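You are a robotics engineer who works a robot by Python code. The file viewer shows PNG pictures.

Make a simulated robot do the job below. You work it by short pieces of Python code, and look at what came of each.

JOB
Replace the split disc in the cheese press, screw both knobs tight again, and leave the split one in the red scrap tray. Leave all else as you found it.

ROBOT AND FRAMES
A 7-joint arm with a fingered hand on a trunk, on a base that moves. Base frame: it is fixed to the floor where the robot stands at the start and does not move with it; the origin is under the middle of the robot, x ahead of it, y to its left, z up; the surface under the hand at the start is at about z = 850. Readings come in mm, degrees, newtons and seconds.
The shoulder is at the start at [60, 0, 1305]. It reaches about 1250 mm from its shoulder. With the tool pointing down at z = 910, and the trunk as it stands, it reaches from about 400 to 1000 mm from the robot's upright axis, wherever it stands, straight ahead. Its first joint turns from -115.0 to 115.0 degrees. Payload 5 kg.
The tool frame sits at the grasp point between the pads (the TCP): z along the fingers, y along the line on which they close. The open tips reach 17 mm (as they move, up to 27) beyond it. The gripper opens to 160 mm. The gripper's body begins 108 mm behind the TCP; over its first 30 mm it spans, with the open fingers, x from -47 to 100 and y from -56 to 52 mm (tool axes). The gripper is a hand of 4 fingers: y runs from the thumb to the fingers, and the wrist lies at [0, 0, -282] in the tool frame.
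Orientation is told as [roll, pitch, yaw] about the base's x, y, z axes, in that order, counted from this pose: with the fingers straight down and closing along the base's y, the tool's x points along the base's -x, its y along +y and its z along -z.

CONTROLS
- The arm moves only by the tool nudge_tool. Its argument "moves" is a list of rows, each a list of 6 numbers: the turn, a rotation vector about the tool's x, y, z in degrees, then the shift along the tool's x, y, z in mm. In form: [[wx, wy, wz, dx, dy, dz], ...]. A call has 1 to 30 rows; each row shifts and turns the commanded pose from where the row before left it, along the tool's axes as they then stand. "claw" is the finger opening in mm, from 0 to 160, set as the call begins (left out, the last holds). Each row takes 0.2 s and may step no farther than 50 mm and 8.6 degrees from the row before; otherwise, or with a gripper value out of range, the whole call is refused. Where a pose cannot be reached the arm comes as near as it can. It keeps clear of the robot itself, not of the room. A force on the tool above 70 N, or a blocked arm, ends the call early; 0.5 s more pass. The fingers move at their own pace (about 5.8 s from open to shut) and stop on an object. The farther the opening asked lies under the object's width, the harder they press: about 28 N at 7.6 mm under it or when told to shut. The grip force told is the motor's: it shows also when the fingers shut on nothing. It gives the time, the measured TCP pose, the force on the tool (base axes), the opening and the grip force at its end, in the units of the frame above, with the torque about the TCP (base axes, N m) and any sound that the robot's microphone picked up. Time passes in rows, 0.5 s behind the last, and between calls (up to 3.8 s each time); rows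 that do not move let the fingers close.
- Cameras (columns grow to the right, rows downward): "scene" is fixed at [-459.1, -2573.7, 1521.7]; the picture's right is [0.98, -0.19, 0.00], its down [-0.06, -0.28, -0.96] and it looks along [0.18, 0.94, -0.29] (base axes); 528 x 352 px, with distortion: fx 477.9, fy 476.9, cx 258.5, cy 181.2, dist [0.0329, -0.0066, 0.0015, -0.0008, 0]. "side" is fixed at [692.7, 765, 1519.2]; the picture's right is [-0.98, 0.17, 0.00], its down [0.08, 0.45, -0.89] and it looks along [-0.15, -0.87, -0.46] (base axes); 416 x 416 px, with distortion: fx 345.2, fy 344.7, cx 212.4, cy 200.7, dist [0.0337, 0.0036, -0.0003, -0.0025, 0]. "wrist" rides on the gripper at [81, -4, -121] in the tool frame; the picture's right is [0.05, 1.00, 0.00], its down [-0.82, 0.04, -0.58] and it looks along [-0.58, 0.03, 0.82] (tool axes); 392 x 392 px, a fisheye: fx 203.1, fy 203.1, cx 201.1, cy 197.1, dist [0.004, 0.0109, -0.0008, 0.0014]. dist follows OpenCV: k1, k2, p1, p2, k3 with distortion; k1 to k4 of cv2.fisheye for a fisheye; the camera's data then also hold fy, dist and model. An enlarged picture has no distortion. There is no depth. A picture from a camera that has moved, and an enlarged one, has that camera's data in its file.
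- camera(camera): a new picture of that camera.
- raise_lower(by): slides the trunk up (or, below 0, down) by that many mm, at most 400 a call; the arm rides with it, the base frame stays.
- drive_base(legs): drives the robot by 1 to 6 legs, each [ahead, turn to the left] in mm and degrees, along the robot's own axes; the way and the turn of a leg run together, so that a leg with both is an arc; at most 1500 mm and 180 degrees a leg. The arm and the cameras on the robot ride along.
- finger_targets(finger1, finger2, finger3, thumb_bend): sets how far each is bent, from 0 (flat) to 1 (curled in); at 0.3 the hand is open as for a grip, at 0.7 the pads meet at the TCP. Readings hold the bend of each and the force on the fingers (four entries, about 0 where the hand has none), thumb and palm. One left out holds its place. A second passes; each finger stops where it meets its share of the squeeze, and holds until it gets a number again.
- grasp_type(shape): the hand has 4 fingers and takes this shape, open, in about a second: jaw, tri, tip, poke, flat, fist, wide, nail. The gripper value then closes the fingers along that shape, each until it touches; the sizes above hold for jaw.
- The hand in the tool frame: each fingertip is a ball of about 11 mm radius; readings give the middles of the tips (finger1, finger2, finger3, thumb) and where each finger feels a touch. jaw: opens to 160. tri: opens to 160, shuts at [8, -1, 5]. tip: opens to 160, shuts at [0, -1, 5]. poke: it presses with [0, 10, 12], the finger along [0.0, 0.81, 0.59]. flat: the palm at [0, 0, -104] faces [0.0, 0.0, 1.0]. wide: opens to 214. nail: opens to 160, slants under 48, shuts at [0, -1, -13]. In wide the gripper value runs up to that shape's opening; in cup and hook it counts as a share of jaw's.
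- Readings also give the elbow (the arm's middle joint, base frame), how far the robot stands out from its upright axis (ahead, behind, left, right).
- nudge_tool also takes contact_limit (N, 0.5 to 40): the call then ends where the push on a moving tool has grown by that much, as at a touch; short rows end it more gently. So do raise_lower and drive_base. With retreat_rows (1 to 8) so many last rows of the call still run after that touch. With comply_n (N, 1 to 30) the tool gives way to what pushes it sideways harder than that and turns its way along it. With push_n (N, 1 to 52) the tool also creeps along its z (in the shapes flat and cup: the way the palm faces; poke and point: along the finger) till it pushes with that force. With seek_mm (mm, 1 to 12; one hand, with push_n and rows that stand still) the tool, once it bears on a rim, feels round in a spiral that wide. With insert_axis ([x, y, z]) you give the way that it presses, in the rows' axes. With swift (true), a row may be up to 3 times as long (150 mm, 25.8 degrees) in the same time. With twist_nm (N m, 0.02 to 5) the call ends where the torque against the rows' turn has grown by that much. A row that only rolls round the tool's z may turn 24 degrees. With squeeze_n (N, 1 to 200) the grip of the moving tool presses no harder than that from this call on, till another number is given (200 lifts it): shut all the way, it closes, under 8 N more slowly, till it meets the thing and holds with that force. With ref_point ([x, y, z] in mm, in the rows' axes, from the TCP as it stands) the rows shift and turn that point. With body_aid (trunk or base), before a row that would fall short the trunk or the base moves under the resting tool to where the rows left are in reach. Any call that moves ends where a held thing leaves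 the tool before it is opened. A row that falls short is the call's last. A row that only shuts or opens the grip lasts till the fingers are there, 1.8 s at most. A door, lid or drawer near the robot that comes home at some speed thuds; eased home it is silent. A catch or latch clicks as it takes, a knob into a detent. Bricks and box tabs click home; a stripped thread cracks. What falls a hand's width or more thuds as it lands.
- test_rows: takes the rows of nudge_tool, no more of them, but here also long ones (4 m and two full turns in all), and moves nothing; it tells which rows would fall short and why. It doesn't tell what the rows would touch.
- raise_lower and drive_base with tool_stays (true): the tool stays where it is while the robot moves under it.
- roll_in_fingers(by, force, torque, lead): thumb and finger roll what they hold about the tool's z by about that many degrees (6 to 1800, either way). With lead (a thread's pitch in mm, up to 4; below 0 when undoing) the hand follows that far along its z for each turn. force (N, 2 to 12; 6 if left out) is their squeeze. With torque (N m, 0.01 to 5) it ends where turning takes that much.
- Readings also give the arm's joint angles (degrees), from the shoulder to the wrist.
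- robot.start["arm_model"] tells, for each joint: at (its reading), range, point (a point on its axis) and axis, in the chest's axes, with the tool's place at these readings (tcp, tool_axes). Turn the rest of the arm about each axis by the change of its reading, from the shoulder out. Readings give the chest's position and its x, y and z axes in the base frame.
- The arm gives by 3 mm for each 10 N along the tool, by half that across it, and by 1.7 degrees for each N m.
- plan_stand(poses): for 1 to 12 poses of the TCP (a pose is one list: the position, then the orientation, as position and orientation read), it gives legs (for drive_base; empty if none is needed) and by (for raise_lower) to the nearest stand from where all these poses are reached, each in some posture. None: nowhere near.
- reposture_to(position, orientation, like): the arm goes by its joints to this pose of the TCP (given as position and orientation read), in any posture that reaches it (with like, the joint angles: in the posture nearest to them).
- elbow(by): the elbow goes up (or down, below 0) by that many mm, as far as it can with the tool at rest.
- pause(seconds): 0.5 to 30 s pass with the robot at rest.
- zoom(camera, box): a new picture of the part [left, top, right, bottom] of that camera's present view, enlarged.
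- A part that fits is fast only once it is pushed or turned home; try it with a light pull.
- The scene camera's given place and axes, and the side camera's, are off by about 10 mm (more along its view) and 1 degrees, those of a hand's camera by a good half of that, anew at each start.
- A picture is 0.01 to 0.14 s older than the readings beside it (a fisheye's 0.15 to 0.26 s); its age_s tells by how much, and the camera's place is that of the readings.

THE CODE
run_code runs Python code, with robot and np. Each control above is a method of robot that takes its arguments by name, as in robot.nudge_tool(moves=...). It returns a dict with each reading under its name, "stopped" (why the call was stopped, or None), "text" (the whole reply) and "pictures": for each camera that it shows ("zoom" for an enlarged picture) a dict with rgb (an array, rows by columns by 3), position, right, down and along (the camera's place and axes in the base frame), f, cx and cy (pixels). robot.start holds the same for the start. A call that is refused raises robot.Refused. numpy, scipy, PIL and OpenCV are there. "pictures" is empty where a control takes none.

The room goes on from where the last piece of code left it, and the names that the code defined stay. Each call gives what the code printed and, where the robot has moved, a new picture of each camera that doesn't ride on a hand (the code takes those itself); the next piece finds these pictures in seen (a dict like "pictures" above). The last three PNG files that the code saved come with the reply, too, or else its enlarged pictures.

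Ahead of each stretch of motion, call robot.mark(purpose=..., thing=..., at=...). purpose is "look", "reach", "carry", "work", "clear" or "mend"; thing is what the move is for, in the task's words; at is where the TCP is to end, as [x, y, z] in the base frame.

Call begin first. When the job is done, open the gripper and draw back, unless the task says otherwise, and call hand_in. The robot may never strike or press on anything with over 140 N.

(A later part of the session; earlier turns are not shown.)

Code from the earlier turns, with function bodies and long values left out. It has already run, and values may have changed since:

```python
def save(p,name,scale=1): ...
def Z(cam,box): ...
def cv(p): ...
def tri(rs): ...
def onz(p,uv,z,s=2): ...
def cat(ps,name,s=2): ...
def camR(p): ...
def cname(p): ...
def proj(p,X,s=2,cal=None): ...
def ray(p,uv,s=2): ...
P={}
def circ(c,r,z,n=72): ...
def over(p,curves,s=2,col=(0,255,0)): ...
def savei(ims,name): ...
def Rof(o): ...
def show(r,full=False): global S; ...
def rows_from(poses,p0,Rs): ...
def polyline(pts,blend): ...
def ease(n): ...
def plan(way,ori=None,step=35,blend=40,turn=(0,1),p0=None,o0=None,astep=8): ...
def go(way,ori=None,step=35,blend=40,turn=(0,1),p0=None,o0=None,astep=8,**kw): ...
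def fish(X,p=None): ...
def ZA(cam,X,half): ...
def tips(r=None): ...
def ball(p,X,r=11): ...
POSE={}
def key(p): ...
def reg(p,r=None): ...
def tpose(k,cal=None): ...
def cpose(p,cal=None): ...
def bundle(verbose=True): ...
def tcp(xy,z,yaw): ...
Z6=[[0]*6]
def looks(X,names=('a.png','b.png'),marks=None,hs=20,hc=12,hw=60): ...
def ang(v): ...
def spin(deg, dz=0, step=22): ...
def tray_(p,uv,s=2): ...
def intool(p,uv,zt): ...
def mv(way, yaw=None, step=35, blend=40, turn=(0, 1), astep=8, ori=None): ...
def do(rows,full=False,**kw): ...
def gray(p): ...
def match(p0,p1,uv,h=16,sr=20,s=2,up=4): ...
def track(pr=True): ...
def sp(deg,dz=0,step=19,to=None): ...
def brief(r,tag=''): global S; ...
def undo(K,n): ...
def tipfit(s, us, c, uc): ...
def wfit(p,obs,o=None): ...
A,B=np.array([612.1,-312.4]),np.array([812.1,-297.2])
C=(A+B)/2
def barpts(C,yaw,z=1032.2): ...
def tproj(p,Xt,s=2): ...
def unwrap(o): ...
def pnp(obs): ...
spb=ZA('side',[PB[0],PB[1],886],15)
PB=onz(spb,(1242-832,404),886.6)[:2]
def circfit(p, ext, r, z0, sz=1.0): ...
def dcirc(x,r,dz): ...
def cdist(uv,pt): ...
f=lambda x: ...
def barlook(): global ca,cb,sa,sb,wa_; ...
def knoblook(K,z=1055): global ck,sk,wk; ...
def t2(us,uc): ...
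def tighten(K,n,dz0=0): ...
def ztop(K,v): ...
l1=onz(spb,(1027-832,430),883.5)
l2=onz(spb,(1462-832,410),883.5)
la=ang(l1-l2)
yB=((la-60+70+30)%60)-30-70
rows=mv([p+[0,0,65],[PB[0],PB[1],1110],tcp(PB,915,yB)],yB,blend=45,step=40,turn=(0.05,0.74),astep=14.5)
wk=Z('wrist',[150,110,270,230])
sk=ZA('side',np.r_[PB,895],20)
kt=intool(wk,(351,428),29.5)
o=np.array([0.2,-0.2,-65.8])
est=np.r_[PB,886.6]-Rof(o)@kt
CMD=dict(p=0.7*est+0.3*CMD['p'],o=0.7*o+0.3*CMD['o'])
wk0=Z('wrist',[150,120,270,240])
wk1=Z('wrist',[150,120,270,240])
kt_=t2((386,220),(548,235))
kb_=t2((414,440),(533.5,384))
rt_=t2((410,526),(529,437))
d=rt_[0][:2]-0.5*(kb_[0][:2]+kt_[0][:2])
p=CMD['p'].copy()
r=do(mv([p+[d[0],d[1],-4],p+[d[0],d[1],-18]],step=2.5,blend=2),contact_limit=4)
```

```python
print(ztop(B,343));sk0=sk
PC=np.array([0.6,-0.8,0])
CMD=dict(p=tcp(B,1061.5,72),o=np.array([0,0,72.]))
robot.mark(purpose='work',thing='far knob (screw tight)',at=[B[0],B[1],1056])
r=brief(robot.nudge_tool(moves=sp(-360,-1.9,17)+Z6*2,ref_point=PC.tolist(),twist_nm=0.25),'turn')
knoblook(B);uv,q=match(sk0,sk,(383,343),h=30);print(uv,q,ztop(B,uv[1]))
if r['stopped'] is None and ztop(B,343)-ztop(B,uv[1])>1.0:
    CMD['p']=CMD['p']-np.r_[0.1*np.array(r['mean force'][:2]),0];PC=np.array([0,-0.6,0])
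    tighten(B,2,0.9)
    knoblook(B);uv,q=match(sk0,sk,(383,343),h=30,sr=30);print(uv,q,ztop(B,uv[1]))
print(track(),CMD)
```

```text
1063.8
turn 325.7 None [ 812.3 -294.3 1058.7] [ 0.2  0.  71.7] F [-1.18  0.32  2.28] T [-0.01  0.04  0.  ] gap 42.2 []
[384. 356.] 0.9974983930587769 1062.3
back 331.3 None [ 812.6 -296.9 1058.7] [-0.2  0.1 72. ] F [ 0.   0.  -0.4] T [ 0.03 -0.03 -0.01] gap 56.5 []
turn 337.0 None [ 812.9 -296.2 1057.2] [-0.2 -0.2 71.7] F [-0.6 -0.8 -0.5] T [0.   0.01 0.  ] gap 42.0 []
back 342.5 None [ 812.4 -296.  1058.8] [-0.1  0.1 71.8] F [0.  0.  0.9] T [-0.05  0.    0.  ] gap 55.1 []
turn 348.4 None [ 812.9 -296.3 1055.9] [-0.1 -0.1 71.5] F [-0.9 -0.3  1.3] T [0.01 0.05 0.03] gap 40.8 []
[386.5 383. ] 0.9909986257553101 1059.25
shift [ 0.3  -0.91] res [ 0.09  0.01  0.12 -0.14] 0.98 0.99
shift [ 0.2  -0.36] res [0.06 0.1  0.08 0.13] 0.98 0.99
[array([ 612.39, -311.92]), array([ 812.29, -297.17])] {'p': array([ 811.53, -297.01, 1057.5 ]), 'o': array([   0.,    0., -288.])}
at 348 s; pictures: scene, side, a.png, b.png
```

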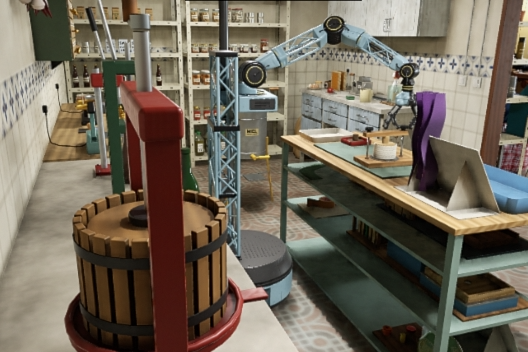

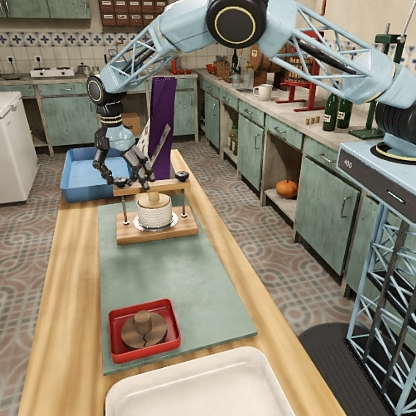

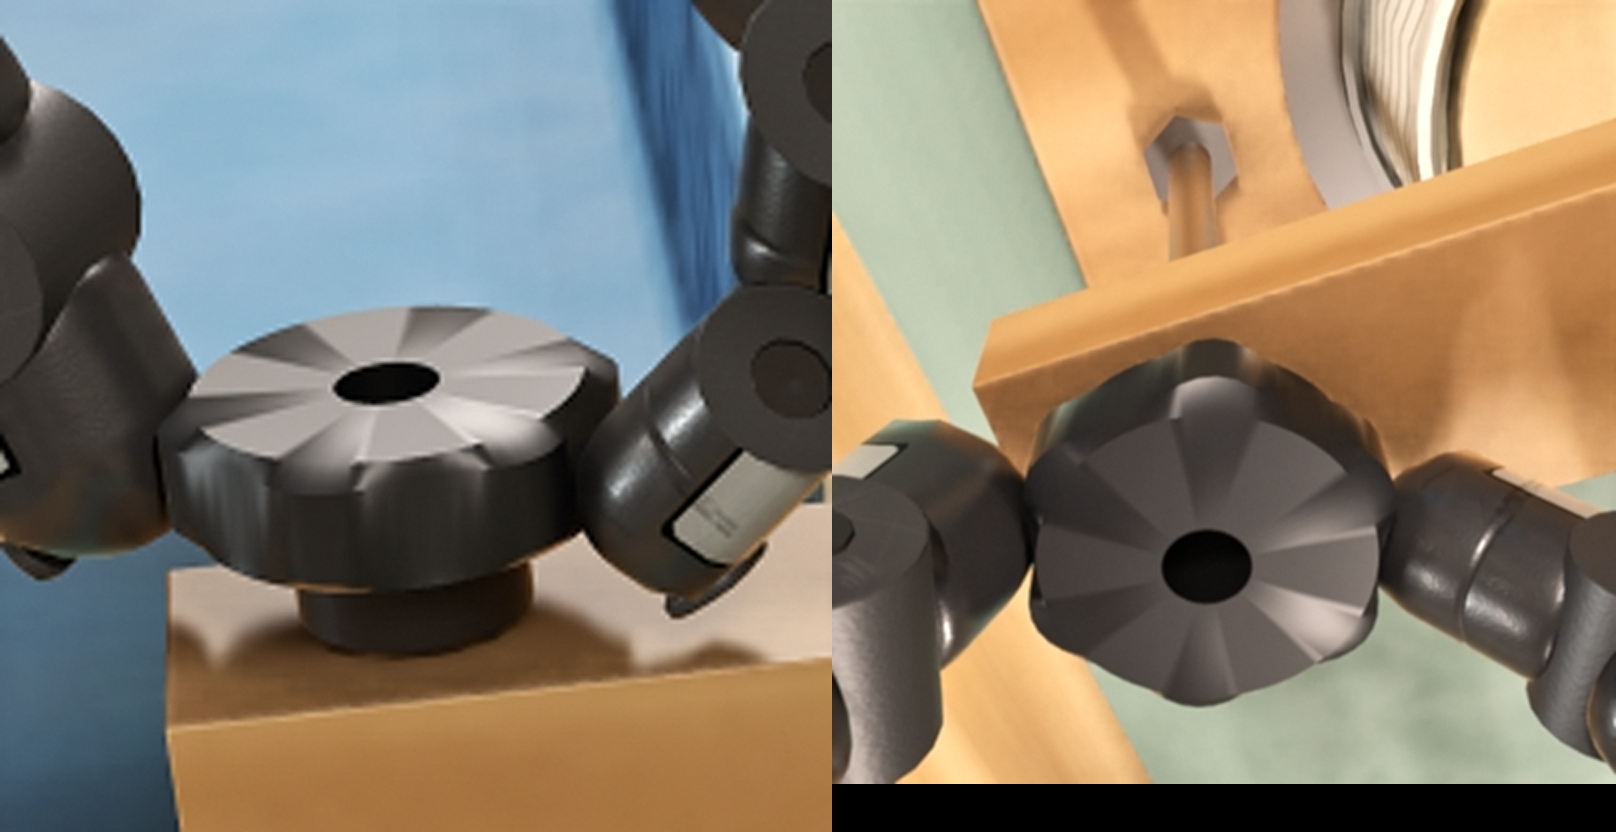

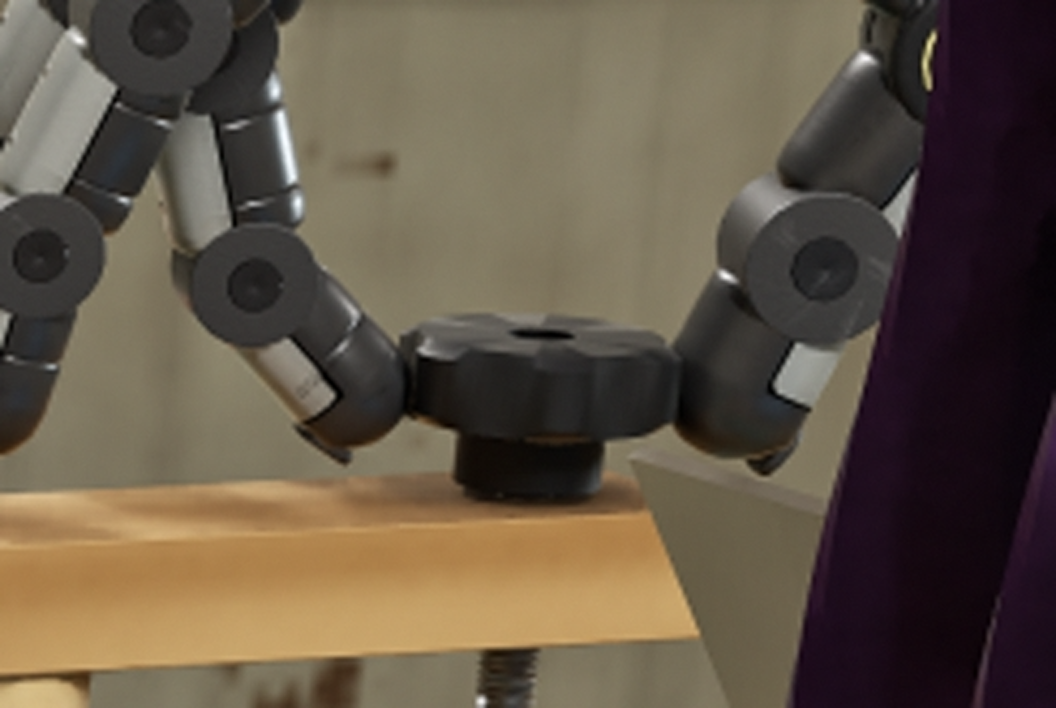

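```python
r=brief(robot.nudge_tool(moves=Z6+sp(360,1.2,23,to=B),claw=55,ref_point=PC.tolist()),'back')
degs=[7,13]+[19]*15+[15,12,9,7,5,4,3,3,2,2,2];print(sum(degs),len(degs))
rows=[[0,0,d,0,0,d*1.45/366] for d in degs]
r=brief(robot.nudge_tool(moves=Z6*2+rows,claw=30,squeeze_n=28,ref_point=PC.tolist(),twist_nm=0.55),'turn');print(r['text'])
knoblook(B);print(track(),proj(sk,np.r_[B,1058.0]))
```

```text
back 354.0 None [ 812.3 -295.7 1057.8] [-0.2 -0.1 71.6] F [-0.3 -0.2  0.3] T [0.04 0.   0.  ] gap 55.2 []
369 28
turn 362.2 None [ 812.1 -296.8 1053.3] [-0.1 -0.2 63.4] F [-1.3 -0.1 -0.1] T [0.   0.01 0.35] gap 40.2 []
time: 362.2
position: [812.1, -296.8, 1053.3]
orientation: [-0.1, -0.2, 63.4]
contact_force: [-1.3, -0.1, -0.1]
wrist_torque: [0.0, 0.01, 0.35]
finger_gap: 40.2
grip_force: 27.6
shape: tip
bend: [0.26, 0.61, 0.27, 0.6]
finger forces: [0.0, 24.7, 0.1, 0.1, 24.1, 0.0]
fingertips: [[30.4, 94.7, 4.2], [-0.2, 29.3, 6.0], [-29.8, 94.8, 4.8], [0.0, -31.8, 2.8]]
touch: [-, [-0.5, 22.0, 5.5], -, [-1.3, -23.5, 4.1]]
joint angles: [-3.2, 59.8, -44.8, 76.2, 44.0, 61.7, 158.7]
elbow: [507.1, -4.6, 1528.2]
joints allow a turn about the tool's z of: [20.0, -360.0]
trunk travel left (down, up): [-659.0, 331.0]
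robot x, y, heading: [-0.8, 2.1, -0.3]
stands out: [895.0, 310.0, 350.0, 398.0]
chest position: [0.2, -0.2, 1303.2]
chest axes: [[1.0, -0.0001, -0.0003], [0.0001, 1.0, 0.0001], [0.0003, -0.0001, 1.0]]
shift [ 0.3  -0.91] res [ 0.09  0.01  0.12 -0.14] 0.98 0.99
shift [ 0.23 -0.08] res [-0.06 -0.05 -0.08  0.02] 0.98 0.99
[array([ 612.39, -311.92]), array([ 812.33, -296.9 ])] [391.7 393.9]
at 362 s; pictures: scene, side, a.png, b.png
```

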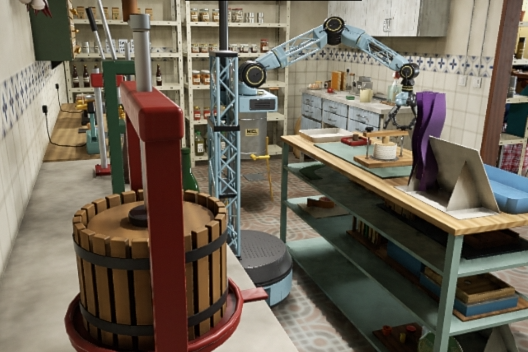

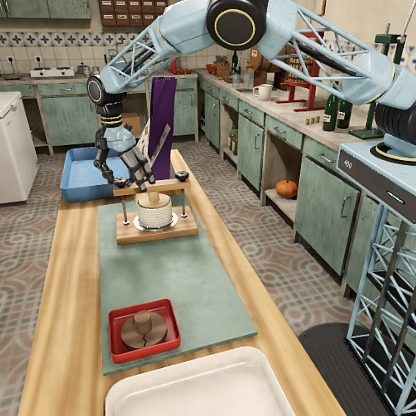

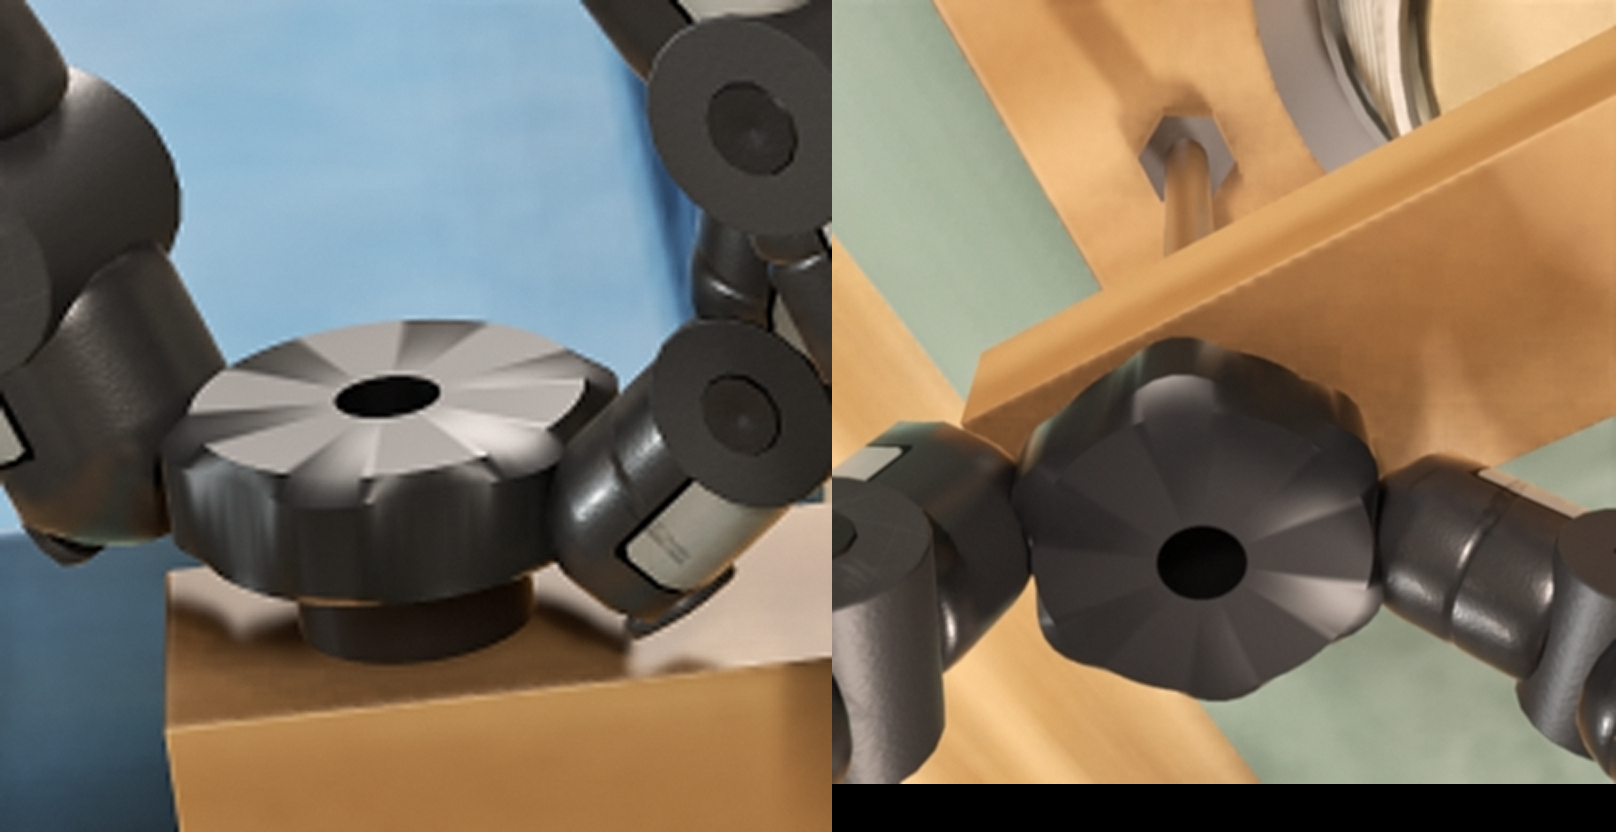

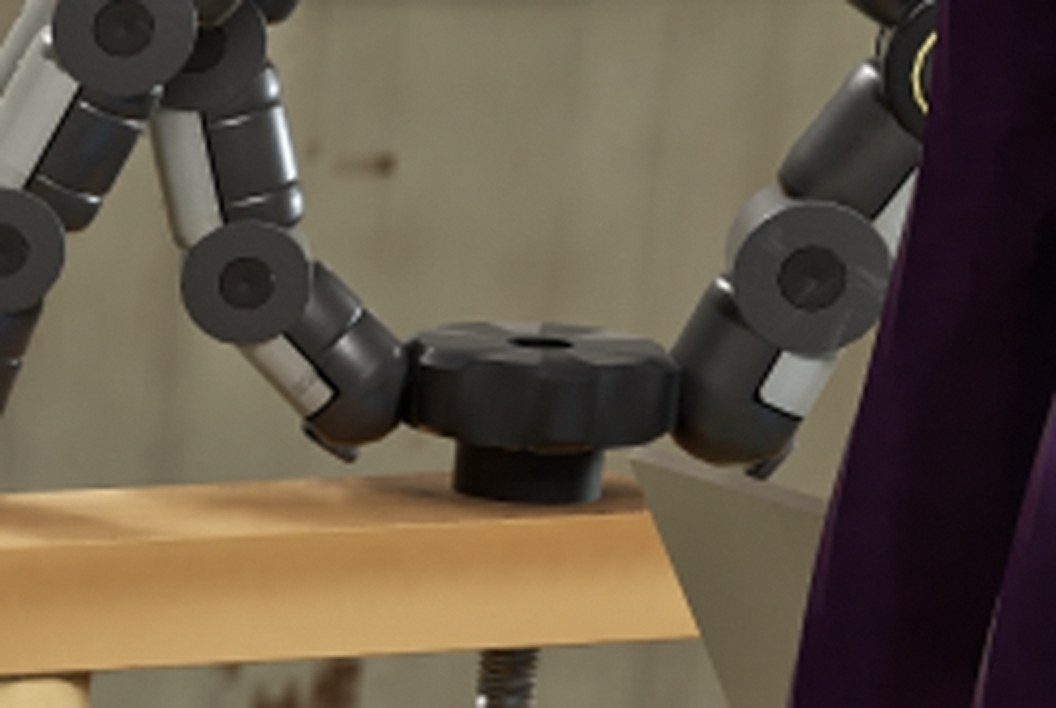

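```python
CMD=dict(p=np.array([812.,-296.8,1054.5]),o=np.array([-0.1,-0.2,-297.]));p=CMD['p'].copy()
robot.mark(purpose='clear',thing='far knob',at=[760,-250,1210])
do(Z6,claw=58)
r=do(mv([p+[0,0,80],[760,-250,1210]],-270,blend=40,step=32,turn=(0.25,1)),claw=110)
f1=Z('side',[105,160,205,260]);f2=Z('scene',[345,110,425,190]);f3=Z('side',[100,250,240,390]);f4=ZA('wrist',np.r_[C,1000],95)
savei([over(f1,[P['kA'],P['kB']]),over(f3,[])],'a.png');savei([over(f2,[])],'b.png');savei([over(f4,[])],'c.png');print(track())
```

```text
{'time': 364.4, 'stopped': None, 'position': [812.0, -294.5, 1055.9], 'orientation': [0.0, -0.1, 62.9], 'contact_force': [0.0, -0.7, 0.1], 'wrist_torque': [0.03, 0.02, 0.01], 'finger_gap': 58.8, 'grip_force': 0.0, 'finger forces': [0.0, 0.1, 0.1, 0.0, 0.0, 0.0]} j7 159.1
    {'mean force': [-0.34, 0.05, -0.99]}
{'time': 366.5, 'stopped': None, 'position': [761.5, -248.0, 1210.7], 'orientation': [0.0, 0.3, 89.6], 'contact_force': [-0.2, -0.1, 1.1], 'wrist_torque': [0.0, -0.01, -0.04], 'finger_gap': 106.3, 'grip_force': 0.1, 'finger forces': [0.1, 0.1, 0.0, 0.1, 0.0, 0.0]} j7 137.7
shift [ 0.3  -0.91] res [ 0.09  0.01  0.12 -0.14] 0.98 0.99
shift [ 0.23 -0.08] res [-0.06 -0.05 -0.08  0.02] 0.98 0.99
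[array([ 612.39, -311.92]), array([ 812.33, -296.9 ])]
at 367 s; pictures: scene, side, a.png, b.png, c.png
```

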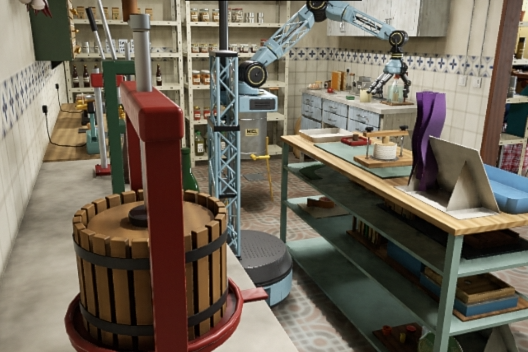

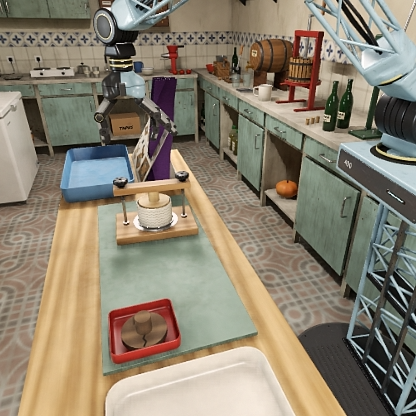

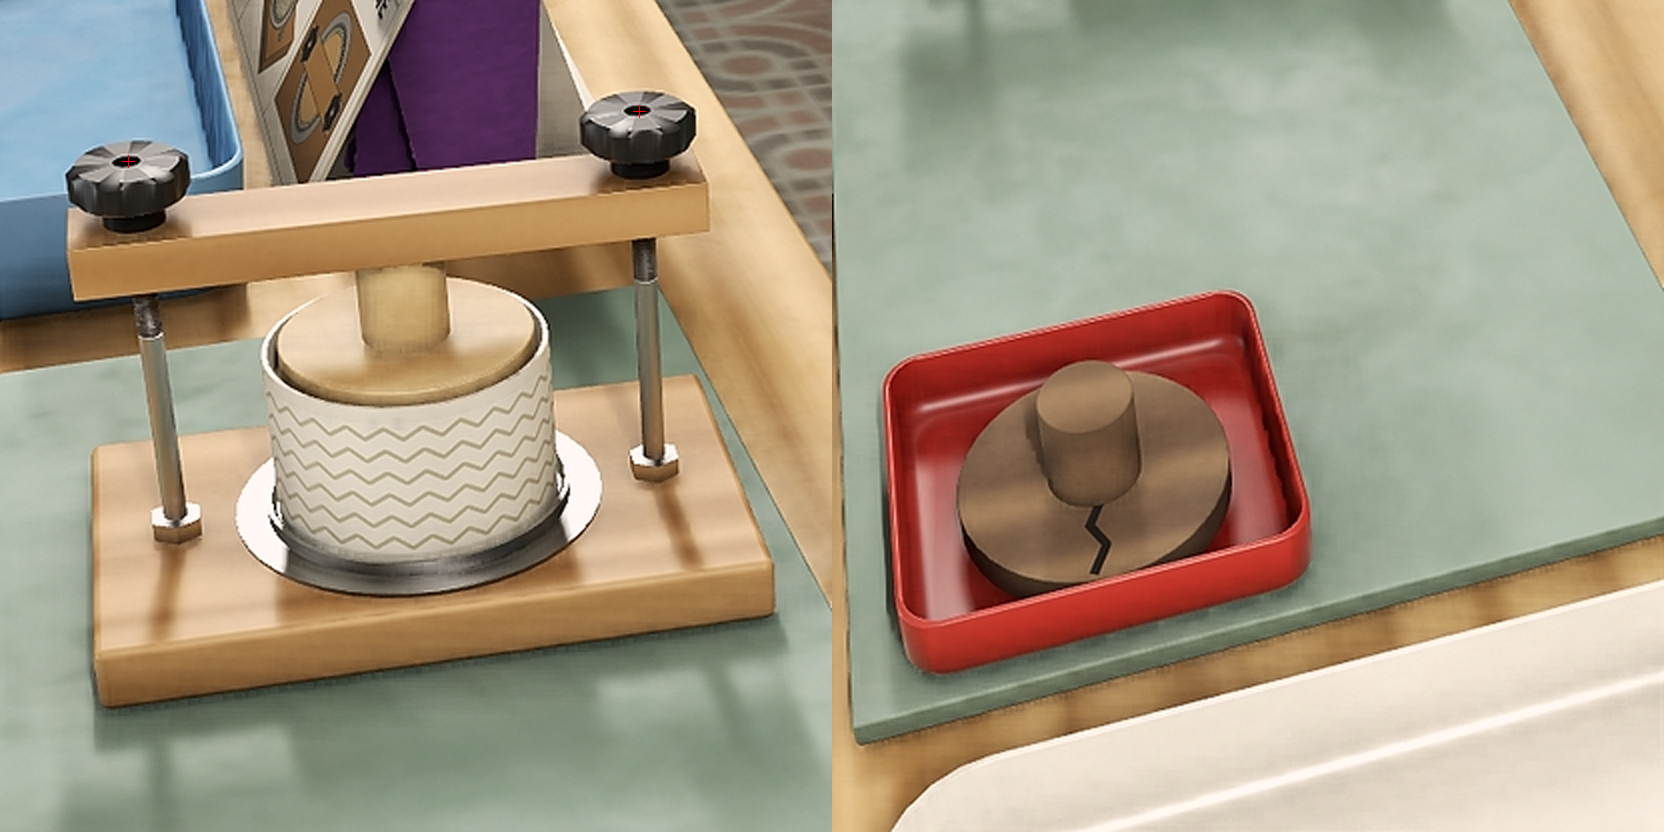

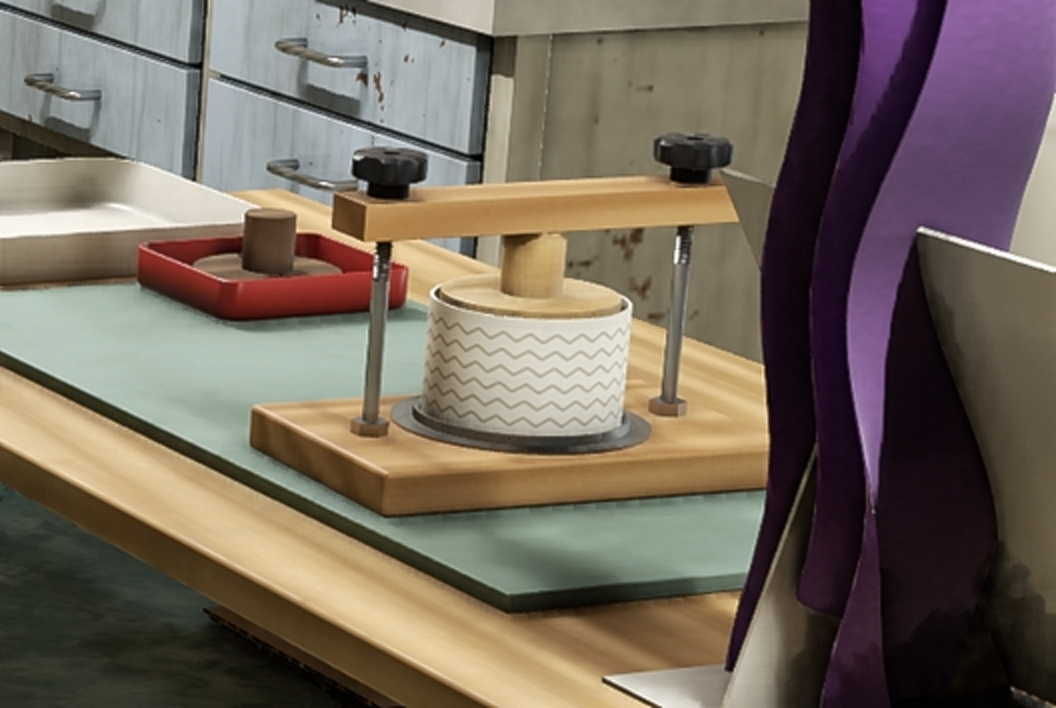

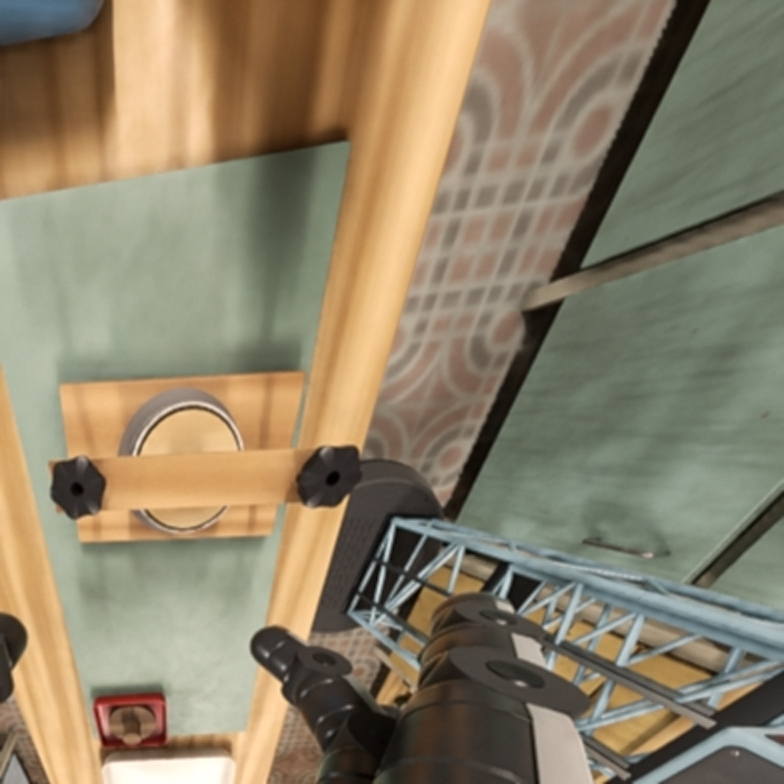

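Request:
hand_in()

```text
Handed in.
```

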